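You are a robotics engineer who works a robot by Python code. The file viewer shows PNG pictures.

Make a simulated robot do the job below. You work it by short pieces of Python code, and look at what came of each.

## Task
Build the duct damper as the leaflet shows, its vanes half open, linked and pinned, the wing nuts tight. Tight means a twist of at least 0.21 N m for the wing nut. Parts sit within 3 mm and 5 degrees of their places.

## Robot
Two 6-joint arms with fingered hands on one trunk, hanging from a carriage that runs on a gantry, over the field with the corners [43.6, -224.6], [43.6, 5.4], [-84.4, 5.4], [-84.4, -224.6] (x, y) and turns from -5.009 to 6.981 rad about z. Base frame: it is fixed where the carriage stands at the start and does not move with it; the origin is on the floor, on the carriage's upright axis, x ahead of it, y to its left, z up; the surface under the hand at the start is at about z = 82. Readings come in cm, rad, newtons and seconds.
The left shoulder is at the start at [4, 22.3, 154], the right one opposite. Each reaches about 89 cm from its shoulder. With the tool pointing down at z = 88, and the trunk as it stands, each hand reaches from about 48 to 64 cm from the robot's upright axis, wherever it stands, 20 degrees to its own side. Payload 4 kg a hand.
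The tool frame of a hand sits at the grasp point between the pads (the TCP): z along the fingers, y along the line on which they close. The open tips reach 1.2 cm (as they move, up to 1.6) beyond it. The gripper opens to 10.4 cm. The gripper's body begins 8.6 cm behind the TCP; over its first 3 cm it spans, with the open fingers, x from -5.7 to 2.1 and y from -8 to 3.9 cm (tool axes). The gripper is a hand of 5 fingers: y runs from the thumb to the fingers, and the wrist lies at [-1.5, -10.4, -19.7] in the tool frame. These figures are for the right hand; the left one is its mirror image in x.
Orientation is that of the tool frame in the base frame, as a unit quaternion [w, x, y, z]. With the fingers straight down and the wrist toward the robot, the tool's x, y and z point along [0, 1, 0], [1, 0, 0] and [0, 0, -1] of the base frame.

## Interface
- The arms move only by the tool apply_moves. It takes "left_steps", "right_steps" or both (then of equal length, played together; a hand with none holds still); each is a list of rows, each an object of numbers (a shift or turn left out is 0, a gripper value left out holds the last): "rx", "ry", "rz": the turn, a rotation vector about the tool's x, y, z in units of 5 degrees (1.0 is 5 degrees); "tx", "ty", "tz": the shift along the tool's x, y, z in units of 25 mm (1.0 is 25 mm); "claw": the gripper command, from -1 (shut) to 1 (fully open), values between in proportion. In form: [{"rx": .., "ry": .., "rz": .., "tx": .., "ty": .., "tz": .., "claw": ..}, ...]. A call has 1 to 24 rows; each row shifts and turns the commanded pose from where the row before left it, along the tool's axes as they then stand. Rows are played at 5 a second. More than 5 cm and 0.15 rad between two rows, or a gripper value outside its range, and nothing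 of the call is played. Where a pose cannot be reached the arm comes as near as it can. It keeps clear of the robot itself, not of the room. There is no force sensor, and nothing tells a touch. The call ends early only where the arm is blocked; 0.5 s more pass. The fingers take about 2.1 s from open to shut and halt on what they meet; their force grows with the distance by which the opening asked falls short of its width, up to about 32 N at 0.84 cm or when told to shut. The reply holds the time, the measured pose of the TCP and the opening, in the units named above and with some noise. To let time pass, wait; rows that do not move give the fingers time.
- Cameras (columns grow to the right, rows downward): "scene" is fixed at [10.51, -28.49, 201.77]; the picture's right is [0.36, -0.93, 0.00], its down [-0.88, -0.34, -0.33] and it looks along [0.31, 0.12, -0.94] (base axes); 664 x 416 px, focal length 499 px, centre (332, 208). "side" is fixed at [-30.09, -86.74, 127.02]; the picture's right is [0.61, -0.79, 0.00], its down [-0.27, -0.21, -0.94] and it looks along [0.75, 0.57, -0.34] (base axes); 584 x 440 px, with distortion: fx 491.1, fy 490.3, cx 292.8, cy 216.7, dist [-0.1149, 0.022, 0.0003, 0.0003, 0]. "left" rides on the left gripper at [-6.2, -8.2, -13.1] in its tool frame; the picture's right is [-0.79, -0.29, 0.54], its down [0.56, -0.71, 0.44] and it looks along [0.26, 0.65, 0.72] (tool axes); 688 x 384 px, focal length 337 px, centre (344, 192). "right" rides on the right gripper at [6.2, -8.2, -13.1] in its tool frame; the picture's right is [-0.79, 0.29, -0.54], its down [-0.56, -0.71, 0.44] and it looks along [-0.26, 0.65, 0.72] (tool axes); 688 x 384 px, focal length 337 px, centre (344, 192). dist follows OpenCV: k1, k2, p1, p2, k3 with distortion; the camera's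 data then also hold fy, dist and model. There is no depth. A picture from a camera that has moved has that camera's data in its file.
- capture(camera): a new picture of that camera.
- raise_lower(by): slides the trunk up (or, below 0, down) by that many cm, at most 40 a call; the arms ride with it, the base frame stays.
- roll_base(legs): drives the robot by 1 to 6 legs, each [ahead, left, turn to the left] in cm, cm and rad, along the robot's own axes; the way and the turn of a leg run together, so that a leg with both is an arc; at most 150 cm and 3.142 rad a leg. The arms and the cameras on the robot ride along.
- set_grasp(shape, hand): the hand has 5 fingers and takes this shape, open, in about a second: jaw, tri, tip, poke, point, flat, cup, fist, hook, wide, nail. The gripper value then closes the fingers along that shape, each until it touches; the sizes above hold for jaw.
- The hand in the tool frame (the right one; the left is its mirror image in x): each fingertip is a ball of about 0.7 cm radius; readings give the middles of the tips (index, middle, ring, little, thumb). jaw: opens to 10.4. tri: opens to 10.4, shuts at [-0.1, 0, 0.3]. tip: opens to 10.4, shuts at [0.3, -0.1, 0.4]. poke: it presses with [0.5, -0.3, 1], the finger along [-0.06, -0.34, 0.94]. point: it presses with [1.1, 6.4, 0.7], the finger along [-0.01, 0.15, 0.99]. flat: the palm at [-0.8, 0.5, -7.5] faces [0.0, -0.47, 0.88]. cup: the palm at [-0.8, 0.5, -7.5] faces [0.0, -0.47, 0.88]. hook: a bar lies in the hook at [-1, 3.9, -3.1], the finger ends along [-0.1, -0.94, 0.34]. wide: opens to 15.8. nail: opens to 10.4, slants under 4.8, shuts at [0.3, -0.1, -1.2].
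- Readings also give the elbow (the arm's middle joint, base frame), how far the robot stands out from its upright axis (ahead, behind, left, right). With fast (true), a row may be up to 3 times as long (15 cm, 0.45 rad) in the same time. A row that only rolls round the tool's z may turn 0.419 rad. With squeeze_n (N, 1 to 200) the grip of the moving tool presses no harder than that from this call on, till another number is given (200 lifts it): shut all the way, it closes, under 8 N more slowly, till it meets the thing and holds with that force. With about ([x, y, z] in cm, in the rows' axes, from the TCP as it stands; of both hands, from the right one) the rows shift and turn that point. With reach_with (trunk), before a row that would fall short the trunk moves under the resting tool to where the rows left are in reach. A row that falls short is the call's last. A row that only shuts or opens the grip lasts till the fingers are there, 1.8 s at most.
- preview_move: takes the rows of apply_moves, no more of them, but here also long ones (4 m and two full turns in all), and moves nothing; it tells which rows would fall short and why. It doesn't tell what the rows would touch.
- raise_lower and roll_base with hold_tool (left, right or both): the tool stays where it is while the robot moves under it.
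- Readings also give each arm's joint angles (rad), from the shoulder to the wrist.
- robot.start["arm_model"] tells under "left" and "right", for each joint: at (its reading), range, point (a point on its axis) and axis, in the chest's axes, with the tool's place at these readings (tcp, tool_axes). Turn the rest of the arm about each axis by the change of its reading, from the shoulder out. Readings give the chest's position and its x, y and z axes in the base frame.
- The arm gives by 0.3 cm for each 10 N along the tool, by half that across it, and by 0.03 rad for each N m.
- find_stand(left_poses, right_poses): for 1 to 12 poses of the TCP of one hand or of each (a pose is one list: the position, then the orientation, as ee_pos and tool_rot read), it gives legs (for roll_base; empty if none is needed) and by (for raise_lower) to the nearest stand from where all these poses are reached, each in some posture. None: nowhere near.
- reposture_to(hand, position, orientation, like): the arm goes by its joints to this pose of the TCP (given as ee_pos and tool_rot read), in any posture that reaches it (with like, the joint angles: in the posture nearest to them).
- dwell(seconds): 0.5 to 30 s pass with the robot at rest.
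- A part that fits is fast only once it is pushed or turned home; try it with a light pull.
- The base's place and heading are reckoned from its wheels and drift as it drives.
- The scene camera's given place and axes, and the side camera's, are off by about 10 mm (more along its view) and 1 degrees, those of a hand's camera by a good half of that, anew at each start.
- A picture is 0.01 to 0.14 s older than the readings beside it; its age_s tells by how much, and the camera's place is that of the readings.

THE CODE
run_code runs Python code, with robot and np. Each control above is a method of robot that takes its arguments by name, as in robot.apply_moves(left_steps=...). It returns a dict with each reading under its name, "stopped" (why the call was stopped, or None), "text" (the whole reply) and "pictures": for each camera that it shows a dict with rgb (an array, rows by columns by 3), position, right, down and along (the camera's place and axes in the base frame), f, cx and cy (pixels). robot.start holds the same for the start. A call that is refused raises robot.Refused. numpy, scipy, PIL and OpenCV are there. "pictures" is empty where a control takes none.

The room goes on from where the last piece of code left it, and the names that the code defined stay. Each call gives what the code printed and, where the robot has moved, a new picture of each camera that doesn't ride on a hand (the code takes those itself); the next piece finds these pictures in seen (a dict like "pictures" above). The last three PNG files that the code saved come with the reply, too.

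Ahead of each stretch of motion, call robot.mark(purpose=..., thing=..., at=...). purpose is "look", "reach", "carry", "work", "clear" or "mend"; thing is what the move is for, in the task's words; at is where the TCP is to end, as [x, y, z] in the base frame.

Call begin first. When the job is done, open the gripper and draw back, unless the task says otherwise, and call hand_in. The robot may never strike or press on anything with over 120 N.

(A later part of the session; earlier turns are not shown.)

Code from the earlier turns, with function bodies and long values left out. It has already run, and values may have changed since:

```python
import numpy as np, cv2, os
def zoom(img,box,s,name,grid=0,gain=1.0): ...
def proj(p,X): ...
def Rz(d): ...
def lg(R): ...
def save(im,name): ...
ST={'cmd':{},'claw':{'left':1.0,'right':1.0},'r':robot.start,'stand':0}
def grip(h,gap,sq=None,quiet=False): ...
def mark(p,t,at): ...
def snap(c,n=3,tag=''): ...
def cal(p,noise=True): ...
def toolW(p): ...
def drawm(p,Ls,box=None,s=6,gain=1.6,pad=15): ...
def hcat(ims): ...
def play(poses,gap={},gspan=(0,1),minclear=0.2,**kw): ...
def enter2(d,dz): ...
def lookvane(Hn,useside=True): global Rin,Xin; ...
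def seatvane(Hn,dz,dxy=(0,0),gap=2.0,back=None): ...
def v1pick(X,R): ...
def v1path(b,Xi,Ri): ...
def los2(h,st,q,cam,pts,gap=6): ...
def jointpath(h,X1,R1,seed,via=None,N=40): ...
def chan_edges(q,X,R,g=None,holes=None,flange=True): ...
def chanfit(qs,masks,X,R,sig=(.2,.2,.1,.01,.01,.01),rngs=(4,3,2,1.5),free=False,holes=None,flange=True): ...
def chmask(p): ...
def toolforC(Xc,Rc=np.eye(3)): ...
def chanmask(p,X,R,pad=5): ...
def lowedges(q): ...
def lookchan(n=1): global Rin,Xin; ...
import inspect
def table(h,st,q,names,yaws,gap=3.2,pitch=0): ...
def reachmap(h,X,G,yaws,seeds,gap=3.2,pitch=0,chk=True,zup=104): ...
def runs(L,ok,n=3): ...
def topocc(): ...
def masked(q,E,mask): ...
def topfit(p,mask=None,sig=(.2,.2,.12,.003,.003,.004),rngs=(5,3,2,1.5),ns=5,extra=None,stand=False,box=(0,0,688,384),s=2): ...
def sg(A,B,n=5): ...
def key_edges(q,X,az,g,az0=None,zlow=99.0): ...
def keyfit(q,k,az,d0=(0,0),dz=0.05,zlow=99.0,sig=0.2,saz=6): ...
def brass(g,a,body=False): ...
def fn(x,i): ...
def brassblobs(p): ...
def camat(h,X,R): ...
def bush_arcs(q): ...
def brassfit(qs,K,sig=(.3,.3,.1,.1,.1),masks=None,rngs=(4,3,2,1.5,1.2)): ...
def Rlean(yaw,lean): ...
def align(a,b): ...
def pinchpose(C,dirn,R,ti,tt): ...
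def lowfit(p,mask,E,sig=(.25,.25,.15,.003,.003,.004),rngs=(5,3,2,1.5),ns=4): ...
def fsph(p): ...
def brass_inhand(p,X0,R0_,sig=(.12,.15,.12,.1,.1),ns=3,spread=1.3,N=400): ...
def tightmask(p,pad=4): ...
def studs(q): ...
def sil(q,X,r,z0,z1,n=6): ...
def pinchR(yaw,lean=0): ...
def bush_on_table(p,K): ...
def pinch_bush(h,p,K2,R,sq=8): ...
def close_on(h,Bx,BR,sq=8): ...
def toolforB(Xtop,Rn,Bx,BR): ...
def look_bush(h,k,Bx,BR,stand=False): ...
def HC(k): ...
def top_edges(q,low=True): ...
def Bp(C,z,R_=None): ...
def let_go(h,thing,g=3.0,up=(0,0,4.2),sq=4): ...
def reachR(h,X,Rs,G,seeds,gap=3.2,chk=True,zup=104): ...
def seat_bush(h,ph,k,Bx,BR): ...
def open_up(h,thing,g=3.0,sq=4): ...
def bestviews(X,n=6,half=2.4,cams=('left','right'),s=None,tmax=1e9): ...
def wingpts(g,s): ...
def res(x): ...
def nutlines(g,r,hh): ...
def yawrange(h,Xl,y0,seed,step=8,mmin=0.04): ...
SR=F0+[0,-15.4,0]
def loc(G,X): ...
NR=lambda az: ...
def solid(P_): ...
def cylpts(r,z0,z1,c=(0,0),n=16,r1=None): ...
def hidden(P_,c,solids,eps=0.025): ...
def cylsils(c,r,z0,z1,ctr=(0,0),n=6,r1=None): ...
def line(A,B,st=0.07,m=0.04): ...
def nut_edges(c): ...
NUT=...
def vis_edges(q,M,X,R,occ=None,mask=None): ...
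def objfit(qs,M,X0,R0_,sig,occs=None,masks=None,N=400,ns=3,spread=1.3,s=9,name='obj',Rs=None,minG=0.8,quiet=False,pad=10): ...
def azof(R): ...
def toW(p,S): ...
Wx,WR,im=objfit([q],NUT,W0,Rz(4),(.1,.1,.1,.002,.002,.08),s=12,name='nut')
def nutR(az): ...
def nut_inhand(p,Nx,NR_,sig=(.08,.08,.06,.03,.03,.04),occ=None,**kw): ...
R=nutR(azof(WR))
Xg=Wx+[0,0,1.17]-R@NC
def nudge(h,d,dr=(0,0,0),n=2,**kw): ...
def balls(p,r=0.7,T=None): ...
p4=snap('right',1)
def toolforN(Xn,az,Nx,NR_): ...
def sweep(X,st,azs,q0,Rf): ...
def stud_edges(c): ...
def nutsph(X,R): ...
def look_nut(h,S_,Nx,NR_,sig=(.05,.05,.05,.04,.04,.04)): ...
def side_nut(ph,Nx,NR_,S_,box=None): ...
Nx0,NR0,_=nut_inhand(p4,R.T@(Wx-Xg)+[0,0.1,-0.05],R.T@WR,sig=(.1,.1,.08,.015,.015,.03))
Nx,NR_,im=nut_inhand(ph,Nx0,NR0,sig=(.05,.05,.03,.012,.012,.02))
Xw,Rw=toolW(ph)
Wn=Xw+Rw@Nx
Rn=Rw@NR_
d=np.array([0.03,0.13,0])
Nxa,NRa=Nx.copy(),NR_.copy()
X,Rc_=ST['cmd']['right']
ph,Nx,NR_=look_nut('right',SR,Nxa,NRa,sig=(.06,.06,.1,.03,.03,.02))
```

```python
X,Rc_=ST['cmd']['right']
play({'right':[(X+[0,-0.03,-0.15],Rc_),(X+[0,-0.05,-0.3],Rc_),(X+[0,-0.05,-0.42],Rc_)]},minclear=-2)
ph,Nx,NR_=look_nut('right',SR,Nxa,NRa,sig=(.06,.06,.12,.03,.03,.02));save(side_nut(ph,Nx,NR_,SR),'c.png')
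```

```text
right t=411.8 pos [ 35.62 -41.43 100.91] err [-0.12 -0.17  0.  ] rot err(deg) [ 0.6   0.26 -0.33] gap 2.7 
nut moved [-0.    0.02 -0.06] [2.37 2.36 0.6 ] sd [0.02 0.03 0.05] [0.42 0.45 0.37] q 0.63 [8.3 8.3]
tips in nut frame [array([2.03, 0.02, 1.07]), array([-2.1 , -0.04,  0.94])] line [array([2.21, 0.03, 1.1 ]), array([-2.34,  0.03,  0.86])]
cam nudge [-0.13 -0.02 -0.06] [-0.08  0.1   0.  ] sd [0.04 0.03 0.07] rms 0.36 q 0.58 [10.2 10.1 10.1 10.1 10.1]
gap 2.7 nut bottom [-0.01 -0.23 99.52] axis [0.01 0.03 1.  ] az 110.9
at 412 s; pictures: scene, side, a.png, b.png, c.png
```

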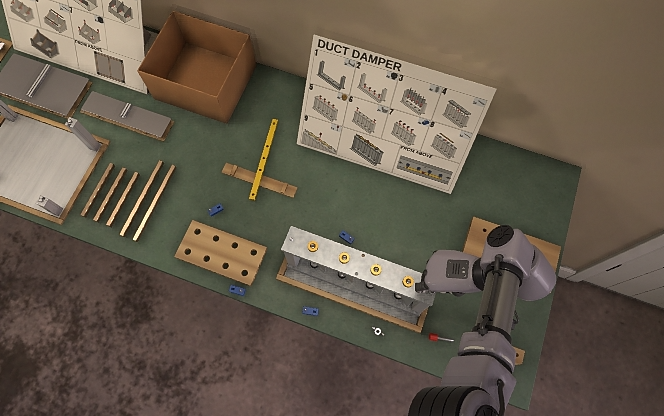

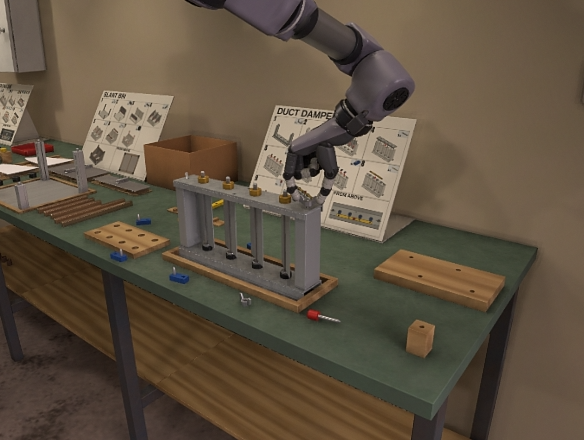

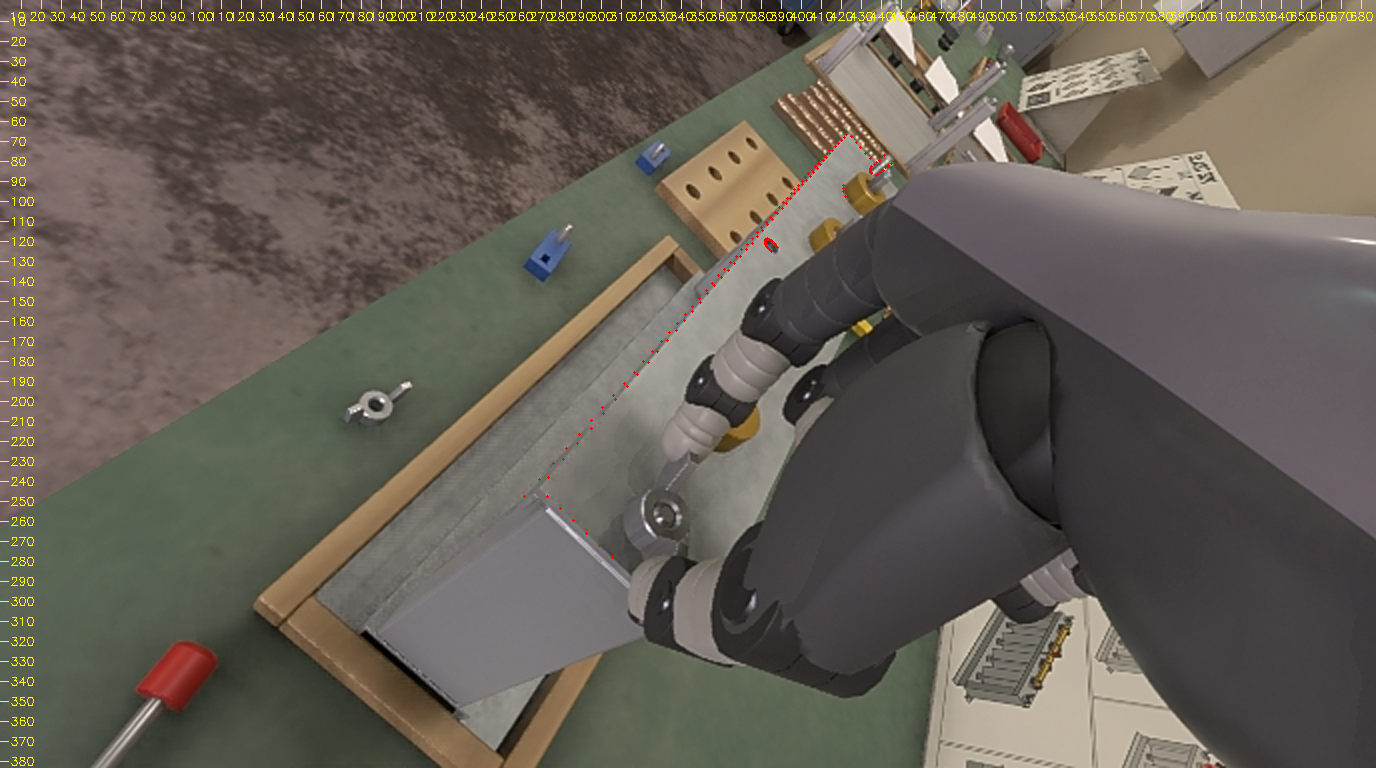

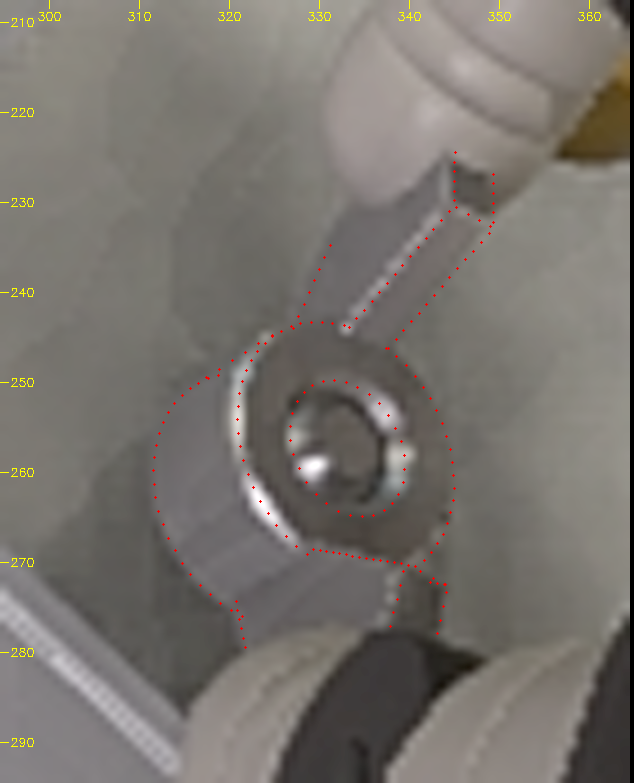

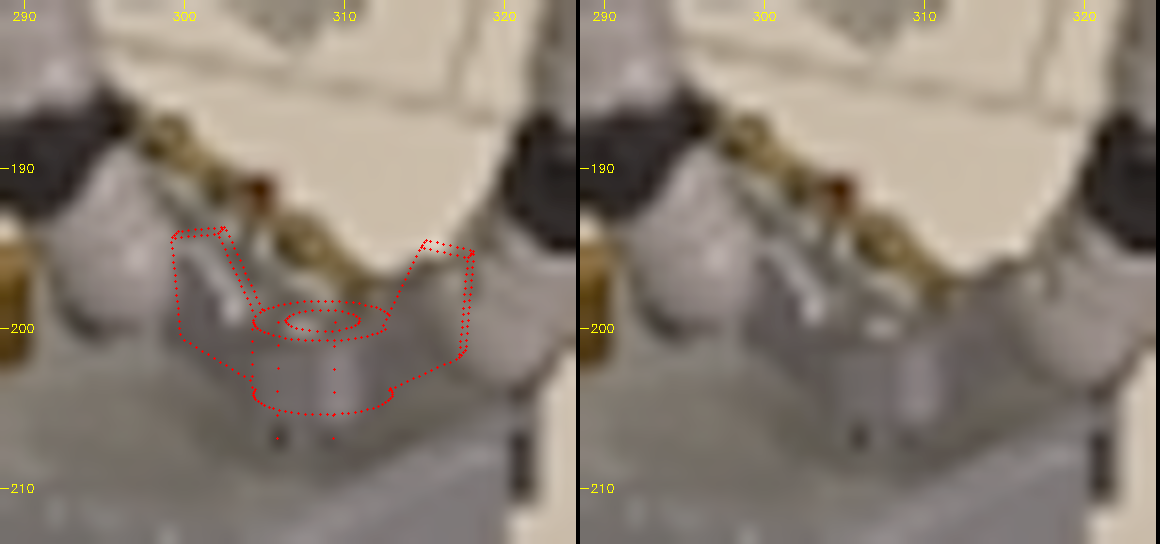

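```python
src='''
def twist(h,C,ang,dz=0.0,d=(0,0,0),st=14,**kw):
    """turn the commanded pose by ang degrees about the upright axis through C (reading frame)"""
    X,R=ST['cmd'][h];n=max(2,int(np.ceil(abs(ang)/st))+1);w=np.ones(n);w[0]=0.6;w[-1]=0.4;s=np.cumsum(w)/w.sum();C=np.array(C,float)
    return play({h:[(C+Rz(ang*t)@(X-C)+(np.array(d)+[0,0,dz])*t,Rz(ang*t)@R) for t in s]},minclear=-2,**kw)
'''
open('lib20.py','a').write(src);exec(compile(src,'lib20d.py','exec'))
mark('work','wing nut',SR+[0,0,100.5])
X,Rc_=ST['cmd']['right'];CN=X+Rc_@(Nx+NR_[:,2]*0.8);print(CN)
twist('right',CN,-90,dz=-0.02)
Nxb,NRb=Nx.copy(),NR_.copy()
ph,Nx,NR_=look_nut('right',SR,Nxa,NRa,sig=(.08,.08,.12,.04,.04,.06));save(side_nut(ph,Nx,NR_,SR),'c.png')
```

```text
[ 35.41 -41.4  100.36]
right t=414.1 pos [ 35.68 -41.81 101.07] err [ 0.13 -0.08  0.18] rot err(deg) [ 0.79 -0.11 -0.48] gap 0.81 
nut moved [-0.12  0.14 -0.27] [-1.54 -1.88 -1.24] sd [0.04 0.05 0.08] [1.83 1.83 1.73] q 0.22 [7.9 7.8]
tips in nut frame [array([0.44, 0.19, 0.93]), array([-0.82, -0.25,  0.97])] line [array([2.13, 0.11, 0.77]), array([-2.43,  0.25,  0.78])]
cam nudge [ 0.05  0.18 -0.1 ] [-0.17  0.17  0.28] sd [0.03 0.05 0.04] rms 0.33 q 0.79 [10.2 10.2 10.2 10.2  9.4]
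gap 0.81 nut bottom [ 0.26 -0.08 99.8 ] axis [-0.05  0.04  1.  ] az 22.8
at 414 s; pictures: scene, side, a.png, b.png, c.png
```

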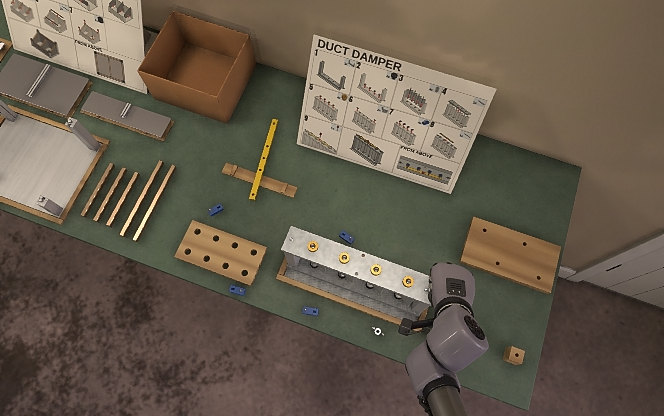

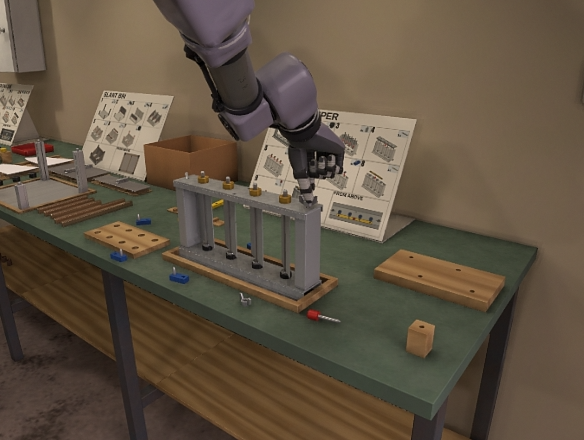

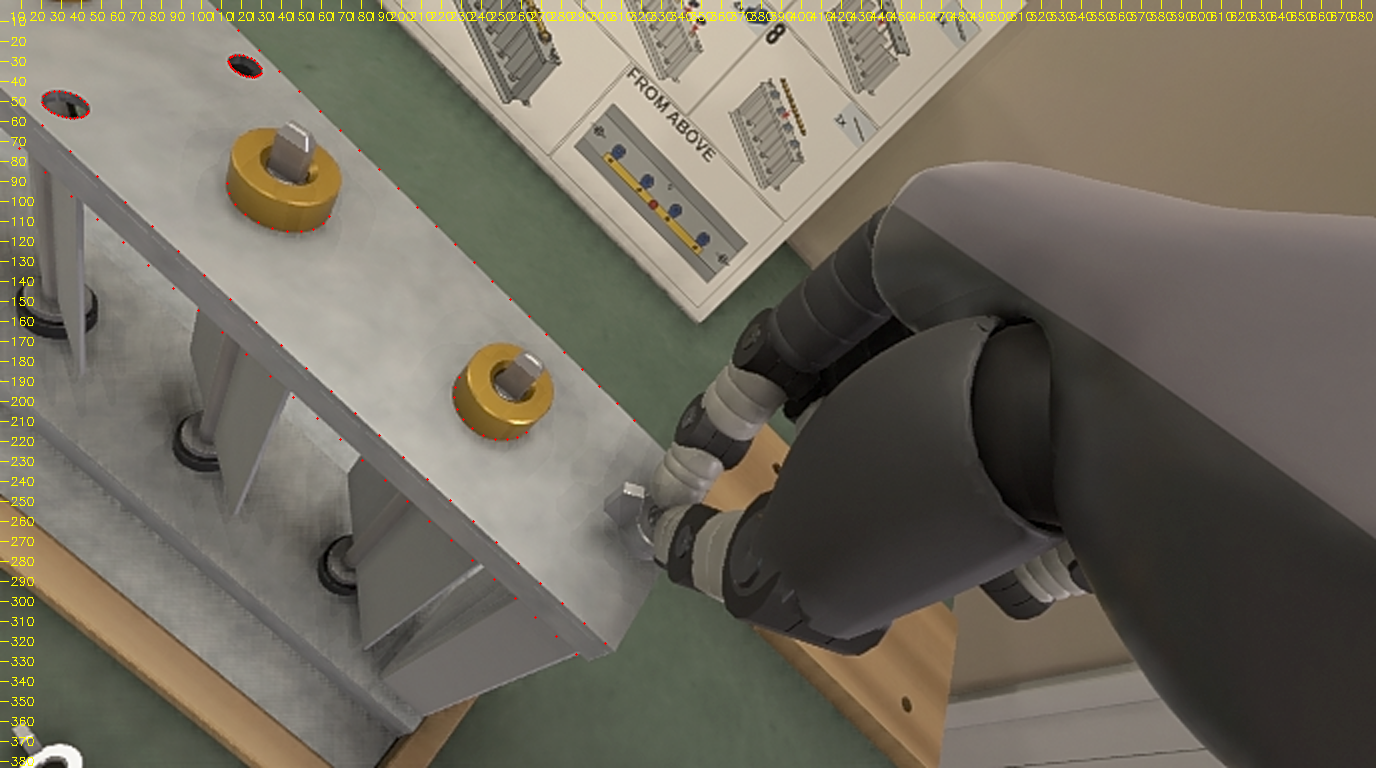

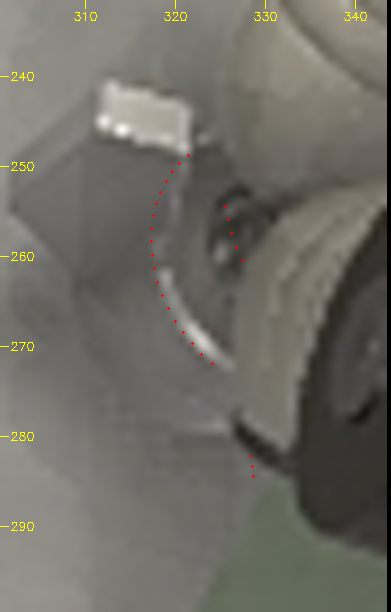

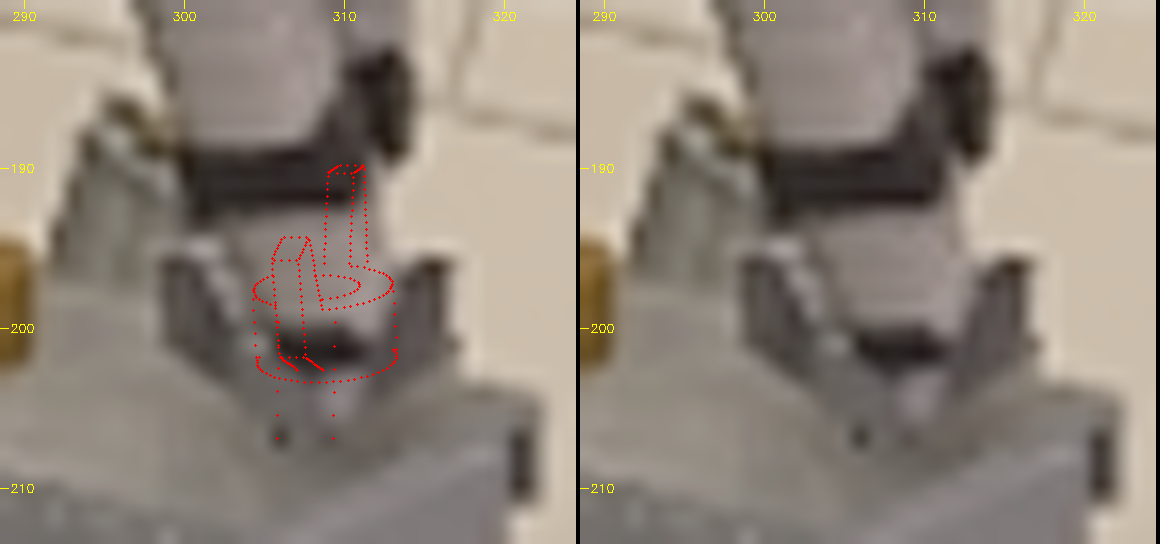

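```python
grip('right',1.75,20)
src='''
def nut_on_stud(h,S_,az,z,sig=(.05,.05,.12,.02,.02,.15),side=True,n=2):
    ph=snap(h,n);im2=topfit(ph,tightmask(ph,7),extra=studs);q=cal(ph)
    Wn,Rn,im=objfit([q],NUT,S_+[0,0,z],Rz(az),sig,occs=[toW(ph,fsph(ph)+[0,0,0,0.05])],name='nut',N=500,ns=3,pad=22,minG=0.6)
    Xw,Rw=toolW(ph);t=ph['tips'][[0,4]]@Rw.T+Xw-Wn
    print('nut',Wn-S_,'az %.1f'%azof(Rn),'axis',Rn[:,2],'| tips r',np.hypot(t[:,0],t[:,1]),'az',np.degrees(np.arctan2(t[:,1],t[:,0])),'z',t[:,2],'mid',t.mean(0)[:2])
    ims=[im]
    if side:
        sd_=snap('side',3);qsd=cal(sd_);u=proj(qsd,S_+[0,0,100.3]).astype(int);ims.append(drawm(qsd,[L@Rn.T+Wn for L in vis_edges(qsd,NUT,Wn,Rn)],(u[0]-18,u[1]-18,u[0]+18,u[1]+16),16,1.3))
    save(hcat(ims),'a.png');return ph,Wn,Rn
'''
open('lib20.py','a').write(src);exec(compile(src,'lib20e.py','exec'))
ph,Wn,Rn=nut_on_stud('right',SR,102,99.45)
```

```text
right t=415.4 pos [ 35.49 -41.92 100.79] err [-0.06 -0.19 -0.1 ] rot err(deg) [ 0.54 -0.06 -0.56] gap 1.75 
tips [[0.75, 1.54, 0.41], [-1.02, -0.46, -4.74], [-2.65, -0.64, -5.47], [-4.16, -1.03, -6.19], [0.02, -1.75, 0.31]]
cam nudge [ 0.04  0.21 -0.12] [-0.06  0.2   0.07] sd [0.03 0.05 0.04] rms 0.33 q 0.77 [10.2 10.2 10.2 10.2  5.8]
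nut moved [-0.01  0.05 -0.06] [ 0.13  0.96 14.04] sd [0.03 0.01 0.04] [0.35 0.41 0.23] q 0.74 [9.4 9.4 9.3]
nut [-0.03  0.05 99.39] az 116.0 axis [ 0.02 -0.    1.  ] | tips r [1.65 1.73] az [  21.2  -153.44] z [0.93 0.86] mid [-0.   -0.09]
at 415 s; pictures: scene, side, a.png
```

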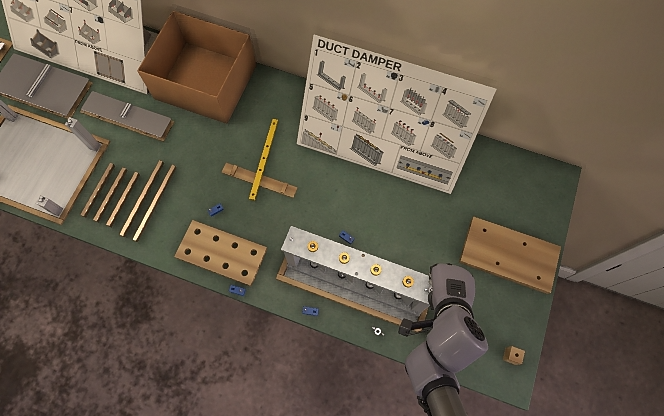

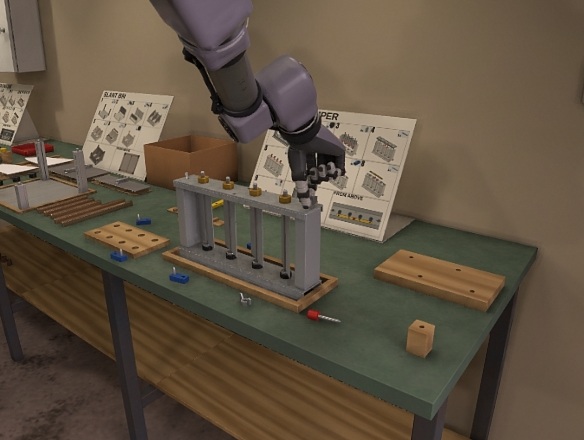

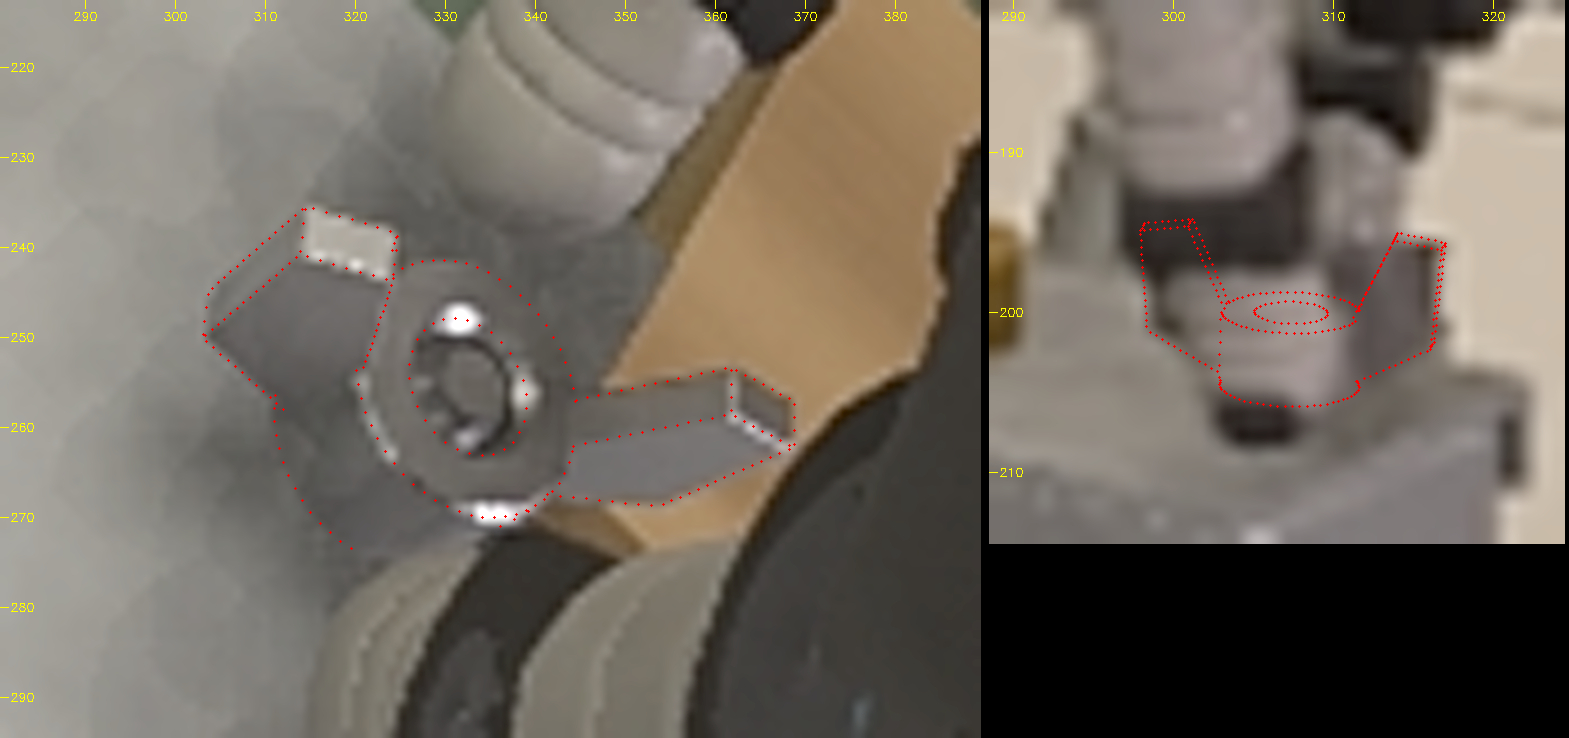

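```python
grip('right',1.35)
def recentre(h,ph,Wn,zt=None):
    """rotation centre (reading frame) and the shift that puts the tips' middle on the nut's axis"""
    X,Rc_=ST['cmd'][h];t=np.array(ST['r'][h+'_fingertips'])[[0,4]];m=t.mean(0);Xw,Rw=toolW(ph);d=(Wn-(Xw+Rw@m))*[1,1,0]
    if zt is not None: d[2]=Wn[2]+zt-(Xw+Rw@m)[2]
    return X+Rc_@m,d
C,d=recentre('right',ph,Wn,0.95);print(C,d)
X,Rc_=ST['cmd']['right']
def twist_poses(X,R,C,ang,d=(0,0,0),st=9,dspan=0.3,dz=0):
    n=max(2,int(np.ceil(abs(ang)/st))+1);w=np.ones(n);w[0]=0.6;w[-1]=0.4;s=np.cumsum(w)/w.sum()
    return [(C+Rz(ang*t)@(X-C)+np.array(d)*min(1,t/dspan)+[0,0,dz*t],Rz(ang*t)@R) for t in s]
play({'right':twist_poses(X,Rc_,C,-105,d)},minclear=-2)
ph,Wn,Rn=nut_on_stud('right',SR,116-50,99.4,sig=(.05,.05,.12,.02,.02,.3))
```

```text
right t=416.1 pos [ 35.51 -41.94 100.8 ] err [-0.04 -0.21 -0.09] rot err(deg) [ 0.55 -0.06 -0.65] gap 1.37 
tips [[0.71, 1.32, 0.35], [-1.02, -0.46, -4.74], [-2.55, -0.82, -5.57], [-4.18, -1.04, -6.28], [0.04, -1.42, 0.31]]
[ 35.44 -41.38 100.54] [-0.05  0.09  0.02]
right clearance 0.90 row 0 sphere 8 studR
right t=419.2 pos [ 35.03 -41.53 100.76] err [-0.   -0.22 -0.15] rot err(deg) [ 0.65 -0.23 -0.86] gap 1.4 
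cam nudge [ 0.04  0.04 -0.03] [ 0.02 -0.06 -0.06] sd [0.05 0.06 0.06] rms 0.32 q 0.84 [9.1 9.  9.  9.  6.1]
nut moved [-0.01  0.05 -0.05] [ 0.05 -0.24  0.9 ] sd [0.02 0.03 0.04] [0.42 0.4  0.24] q 0.67 [9.1 9.1 9.1]
nut [-0.    0.05 99.35] az 66.9 axis [-0. -0.  1.] | tips r [1.35 1.61] az [-79.04  99.19] z [0.88 0.9 ] mid [-0.    0.13]
at 419 s; pictures: scene, side, a.png
```

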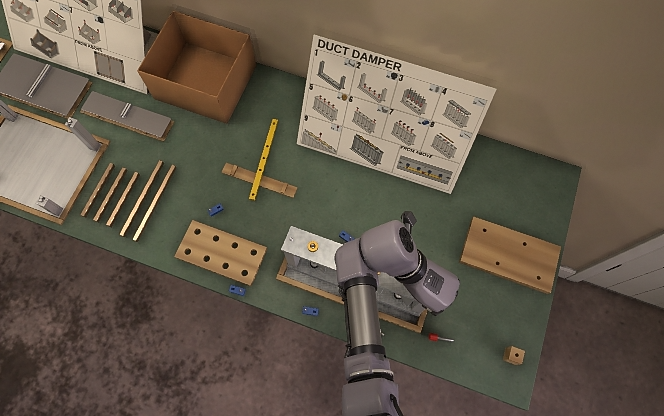

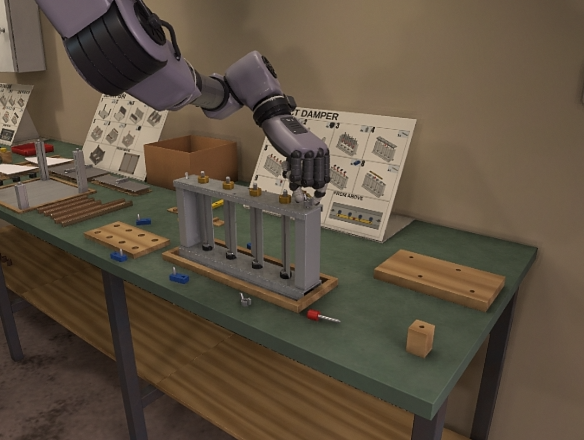

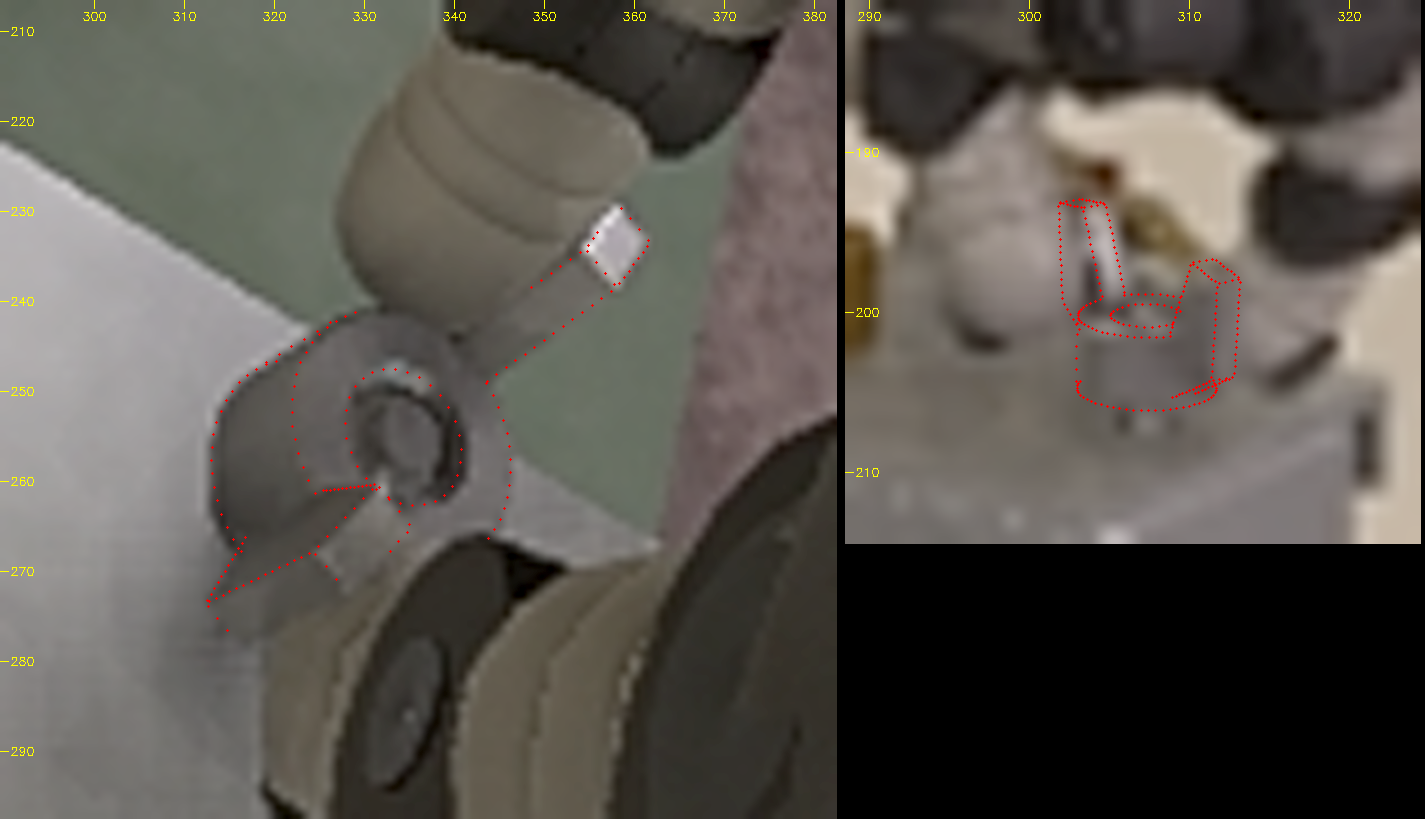

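```python
src='''
def stroke_fwd(h,C,ang,d=(0,0,0),dz=0,st=13):
    X,R=ST['cmd'][h];return twist_poses(X,R,C,-ang,d,st=st,dz=dz)
def hop_back(X,R,C,ang=196,up=1.9,dz=0):
    a=np.array([8,24,45,68,91,114,137,160,180,191,196,196])*ang/196;z=np.array([.15,.7,1.3,1.75,1.9,1.9,1.9,1.9,1.9,1.5,0.6,0])*up/1.9
    return [(C+Rz(t)@(X-C)+[0,0,u+dz*i/11],Rz(t)@R) for i,(t,u) in enumerate(zip(a,z))]
'''
open('lib20.py','a').write(inspect.getsource(twist_poses) if False else '');open('lib20.py','a').write(src);exec(compile(src,'lib20f.py','exec'))
C,d=recentre('right',ph,Wn,0.92);print(d)
P1=stroke_fwd('right',C,50,d*[.5,.5,1]);C1=C+d*[.5,.5,0]
P2=hop_back(*P1[-1],C1)
play({'right':P1+P2},minclear=-2)
ph,Wn,Rn=nut_on_stud('right',SR,17,99.33,sig=(.05,.05,.12,.02,.02,.15))
```

```text
[ 0.   -0.13  0.03]
right clearance 0.99 row 16 sphere 8 studR
Traceback (most recent call last):
  File "code270", line 12, in <module>
    play({'right':P1+P2},minclear=-2)
    ~~~~^^^^^^^^^^^^^^^^^^^^^^^^^^^^^
Refused: row 7 steps farther than a row can; nothing moved
at 419 s; pictures: scene, side
```

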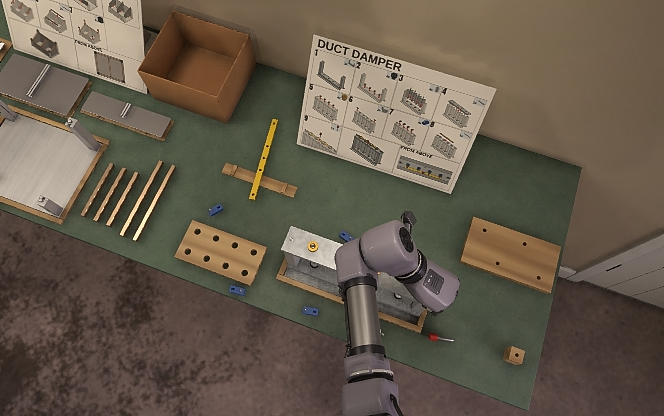

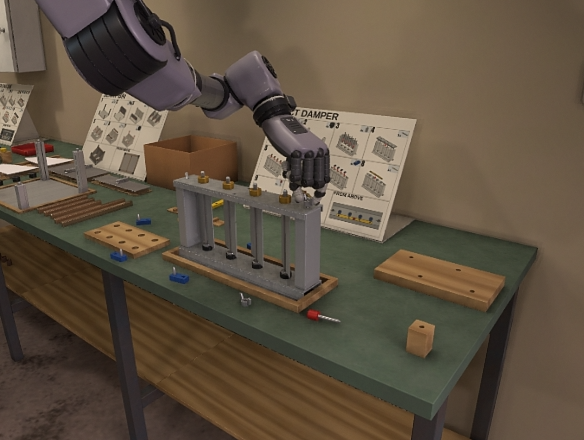

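```python
print(ST['cmd']['right'][0]-ph['cmd'][0],np.degrees(lg(ST['cmd']['right'][1]@ph['cmd'][1].T)))
src='''
def hop_back(X,R,C,ang=196,up=1.9,dz=0):
    m=int(np.ceil((ang-40)/22.5));a=np.r_[7,15,23,np.linspace(23,ang-17,m+1)[1:],ang-9,ang-2,ang,ang];z=np.r_[.5,1.3,1.9,[1.9]*m,1.9,1.3,0.4,0]*up/1.9;e=np.r_[[0]*(m+3),0,.4,.8,1]*dz
    return [(C+Rz(t)@(X-C)+[0,0,u+v],Rz(t)@R) for t,u,v in zip(a,z,e)]
'''
open('lib20.py','a').write(src);exec(compile(src,'lib20g.py','exec'))
assert np.linalg.norm(ST['cmd']['right'][0]-ph['cmd'][0])<1e-6
P2=hop_back(*P1[-1],C1,200)
play({'right':P1+P2},minclear=-2)
ph,Wn,Rn=nut_on_stud('right',SR,17,99.33,sig=(.05,.05,.12,.02,.02,.15))
```

```text
[0. 0. 0.] [0. 0. 0.]
right clearance 0.99 row 3 sphere 8 studR
right t=424.1 pos [ 35.63 -41.5  100.71] err [-0.06 -0.05 -0.23] rot err(deg) [ 0.58 -0.12 -0.8 ] gap 1.5 
cam nudge [-0.05  0.14 -0.07] [-0.07  0.15  0.12] sd [0.04 0.04 0.06] rms 0.27 q 0.86 [10.9 10.9 10.9 10.9 10.1]
nut moved [-0.02 -0.02  0.06] [-0.41  0.85  1.66] sd [0.03 0.01 0.04] [0.35 0.4  0.15] q 0.67 [8.6 8.6 8.6]
nut [-0.04 -0.03 99.39] az 18.7 axis [0.01 0.01 1.  ] | tips r [1.48 1.41] az [  66.13 -108.89] z [0.95 0.85] mid [0.07 0.01]
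at 424 s; pictures: scene, side, a.png
```

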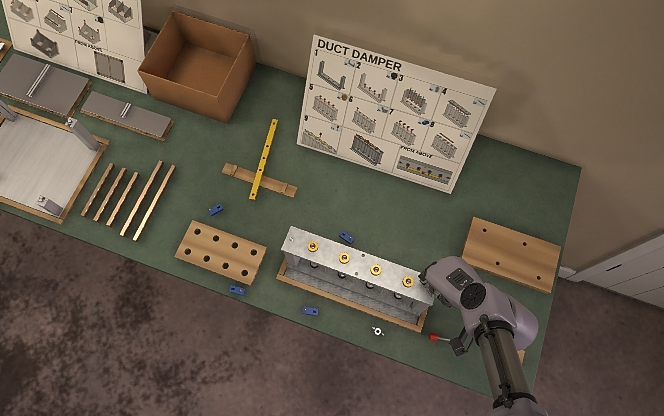

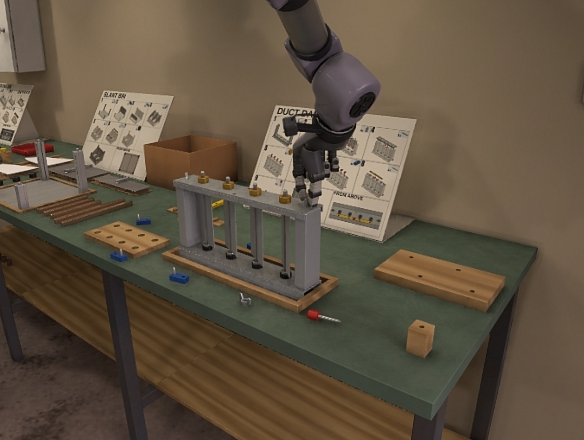

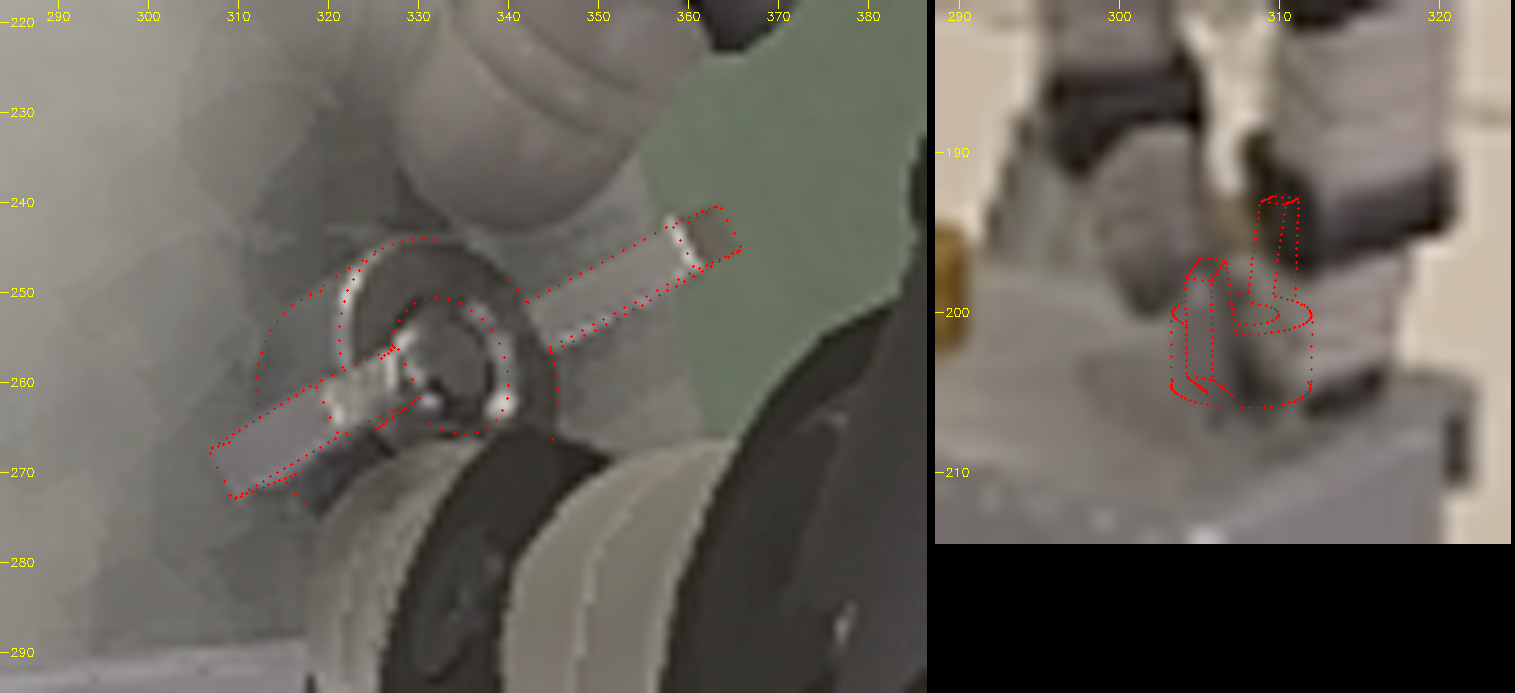

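```python
def cycle(h,C,d=(0,0,0),ang=200,dz=0,st=13):
    P1=stroke_fwd(h,C,ang,d,dz=dz,st=st);play({h:P1},minclear=-2,quiet=True)
    p=snap(h,1);CYC.append(p)
    play({h:hop_back(*P1[-1],C+np.array(d)*[1,1,0],ang)},minclear=-2)
CYC=[];pA=ph
C,d=recentre('right',ph,Wn,0.92);print(d)
cycle('right',C,d*[.5,.5,1],dz=-0.03)
ph,Wn,Rn=nut_on_stud('right',SR,15,99.33,sig=(.05,.05,.12,.02,.02,.15))
save(hcat([zoom(p_['rgb'],(300,225,375,285),10,None,10,1.4) for p_ in(pA,ph)]),'b.png')
```

```text
[-0.07 -0.01  0.02]
right clearance 0.86 row 9 sphere 8 studR
right t=432.3 pos [ 35.57 -41.81 100.86] err [-0.09 -0.36 -0.06] rot err(deg) [ 0.79  0.18 -0.89] gap 1.58 
cam nudge [-0.05  0.18 -0.04] [-0.04  0.18 -0.01] sd [0.04 0.03 0.06] rms 0.31 q 0.82 [10.5 10.5 10.5 10.5 10.5]
nut moved [0.01 0.01 0.04] [-0.24  0.92  1.51] sd [0.04 0.02 0.05] [0.39 0.52 0.15] q 0.64 [8.9 8.9 8.8]
nut [-0.01  0.   99.37] az 16.5 axis [0.02 0.   1.  ] | tips r [1.35 1.5 ] az [  63.9  -109.24] z [1.01 0.96] mid [ 0.05 -0.1 ]
at 432 s; pictures: scene, side, a.png, b.png
```

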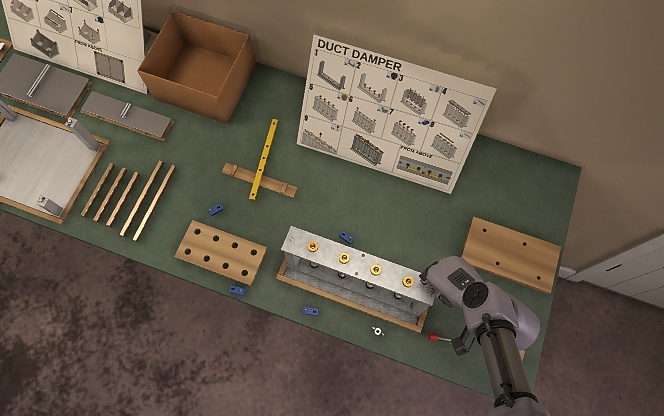

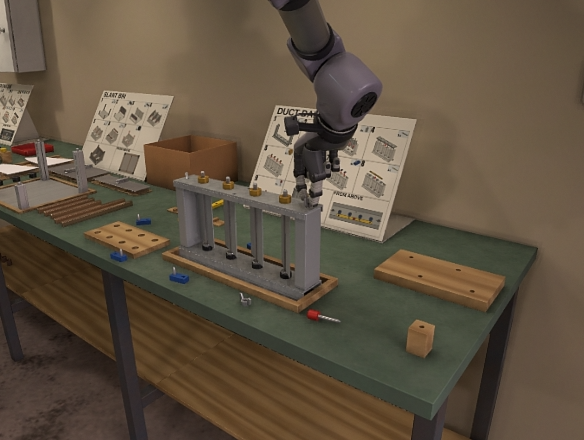

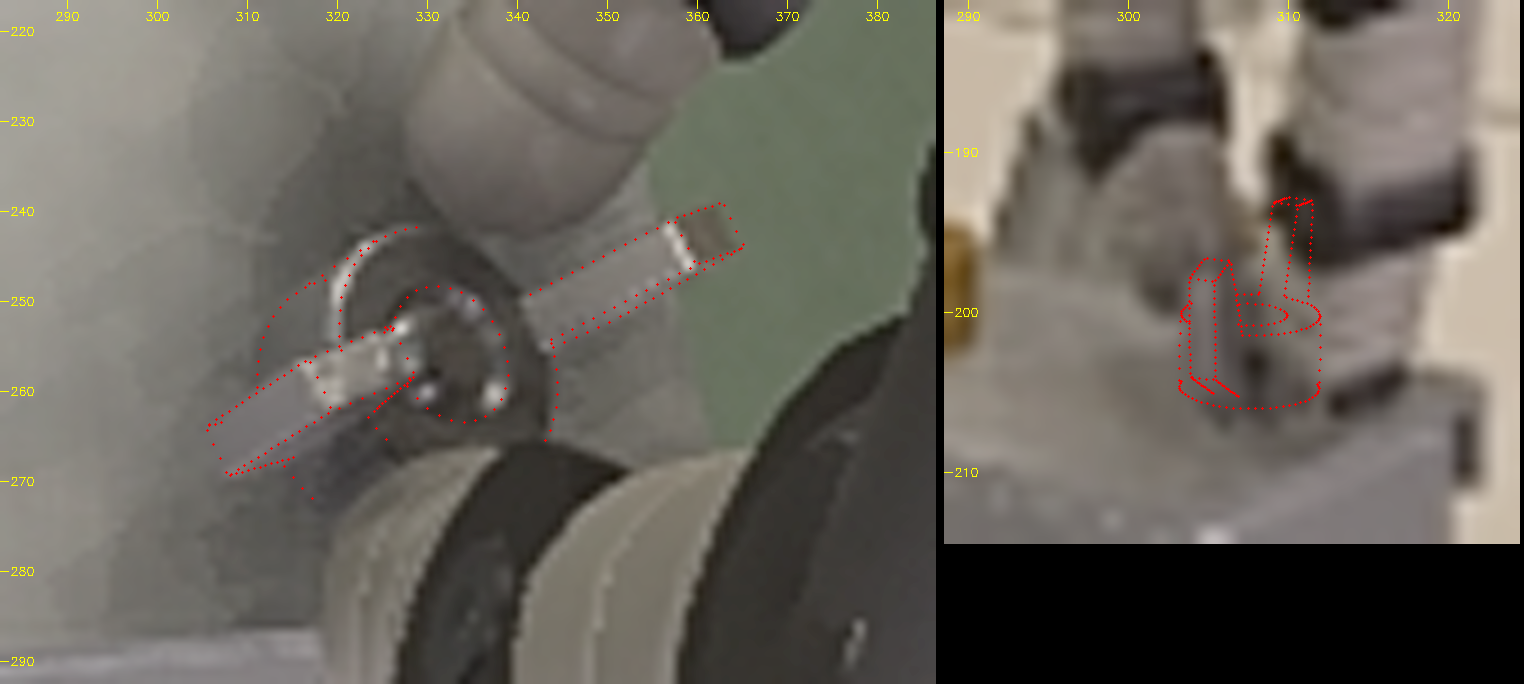

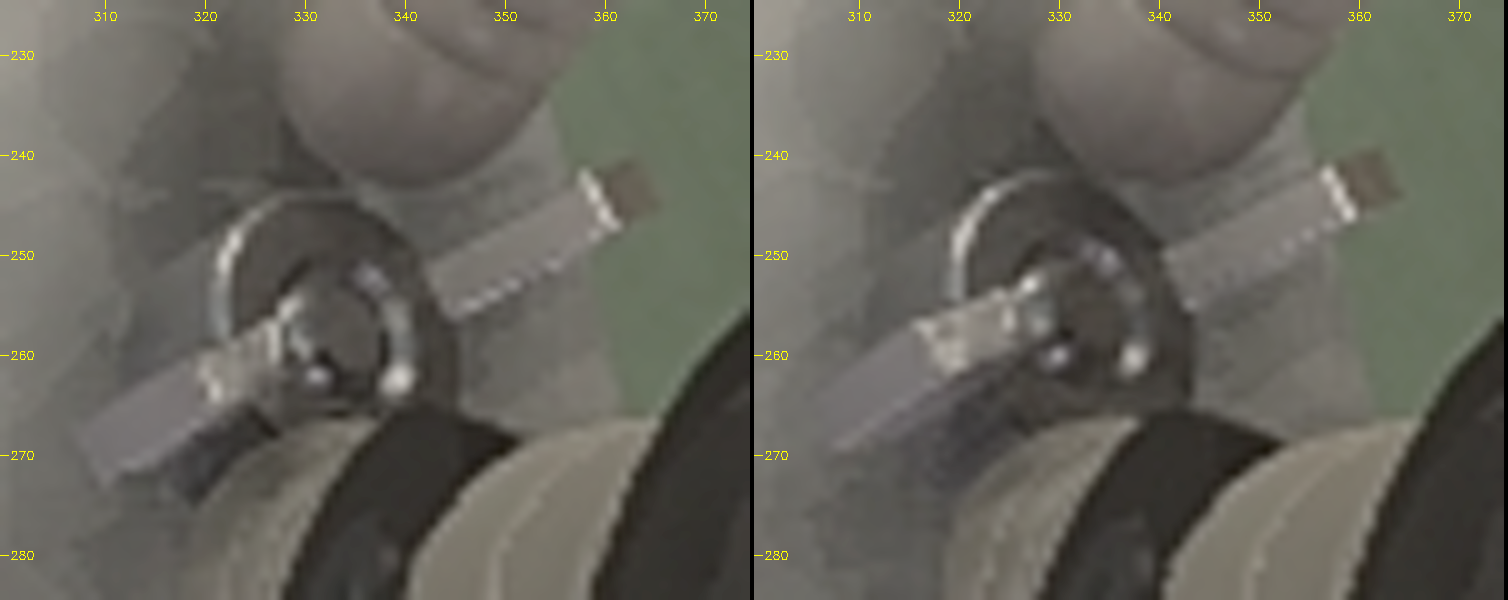

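```python
def cycles(h,C,n,ang=200,dz=0,st=16,d=(0,0,0)):
    for i in range(n):
        P1=stroke_fwd(h,C,ang,d if i==0 else (0,0,0),dz=dz,st=st)
        if i==0: C=C+np.array(d)*[1,1,0]
        play({h:P1},minclear=-3,quiet=True);play({h:hop_back(*P1[-1],C,ang)},minclear=-3,quiet=i<n-1)
    return C
X,Rc_=ST['cmd']['right'];C,_=recentre('right',ph,Wn)
C=cycles('right',C,2,dz=-0.03,d=(0,0.03,0))
pB=ph;ph,Wn,Rn=nut_on_stud('right',SR,16,99.3,sig=(.05,.05,.12,.02,.02,.15))
save(hcat([zoom(p_['rgb'],(305,230,355,280),10,None,10,1.4) for p_ in(pA,pB,ph)]),'b.png')
```

```text
right clearance 0.97 row 7 sphere 8 studR
right clearance 0.87 row 14 sphere 8 studR
right clearance 0.82 row 7 sphere 8 studR
right t=447.3 pos [ 35.54 -41.34 100.66] err [-0.12  0.08 -0.2 ] rot err(deg) [ 0.84 -0.07 -0.9 ] gap 1.31 
cam nudge [-0.03  0.21 -0.15] [-0.05  0.11  0.14] sd [0.04 0.03 0.05] rms 0.27 q 0.88 [10.8 10.8 10.8 10.8 10.8]
nut moved [-0.02  0.   -0.04] [-0.45  1.24  1.22] sd [0.04 0.02 0.05] [0.36 0.4  0.15] q 0.68 [8.5 8.5 8.4]
nut [-0.05 -0.   99.26] az 17.2 axis [0.02 0.01 1.  ] | tips r [1.58 1.3 ] az [  76.29 -116.81] z [0.87 0.9 ] mid [-0.11  0.19]
at 447 s; pictures: scene, side, a.png, b.png
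```

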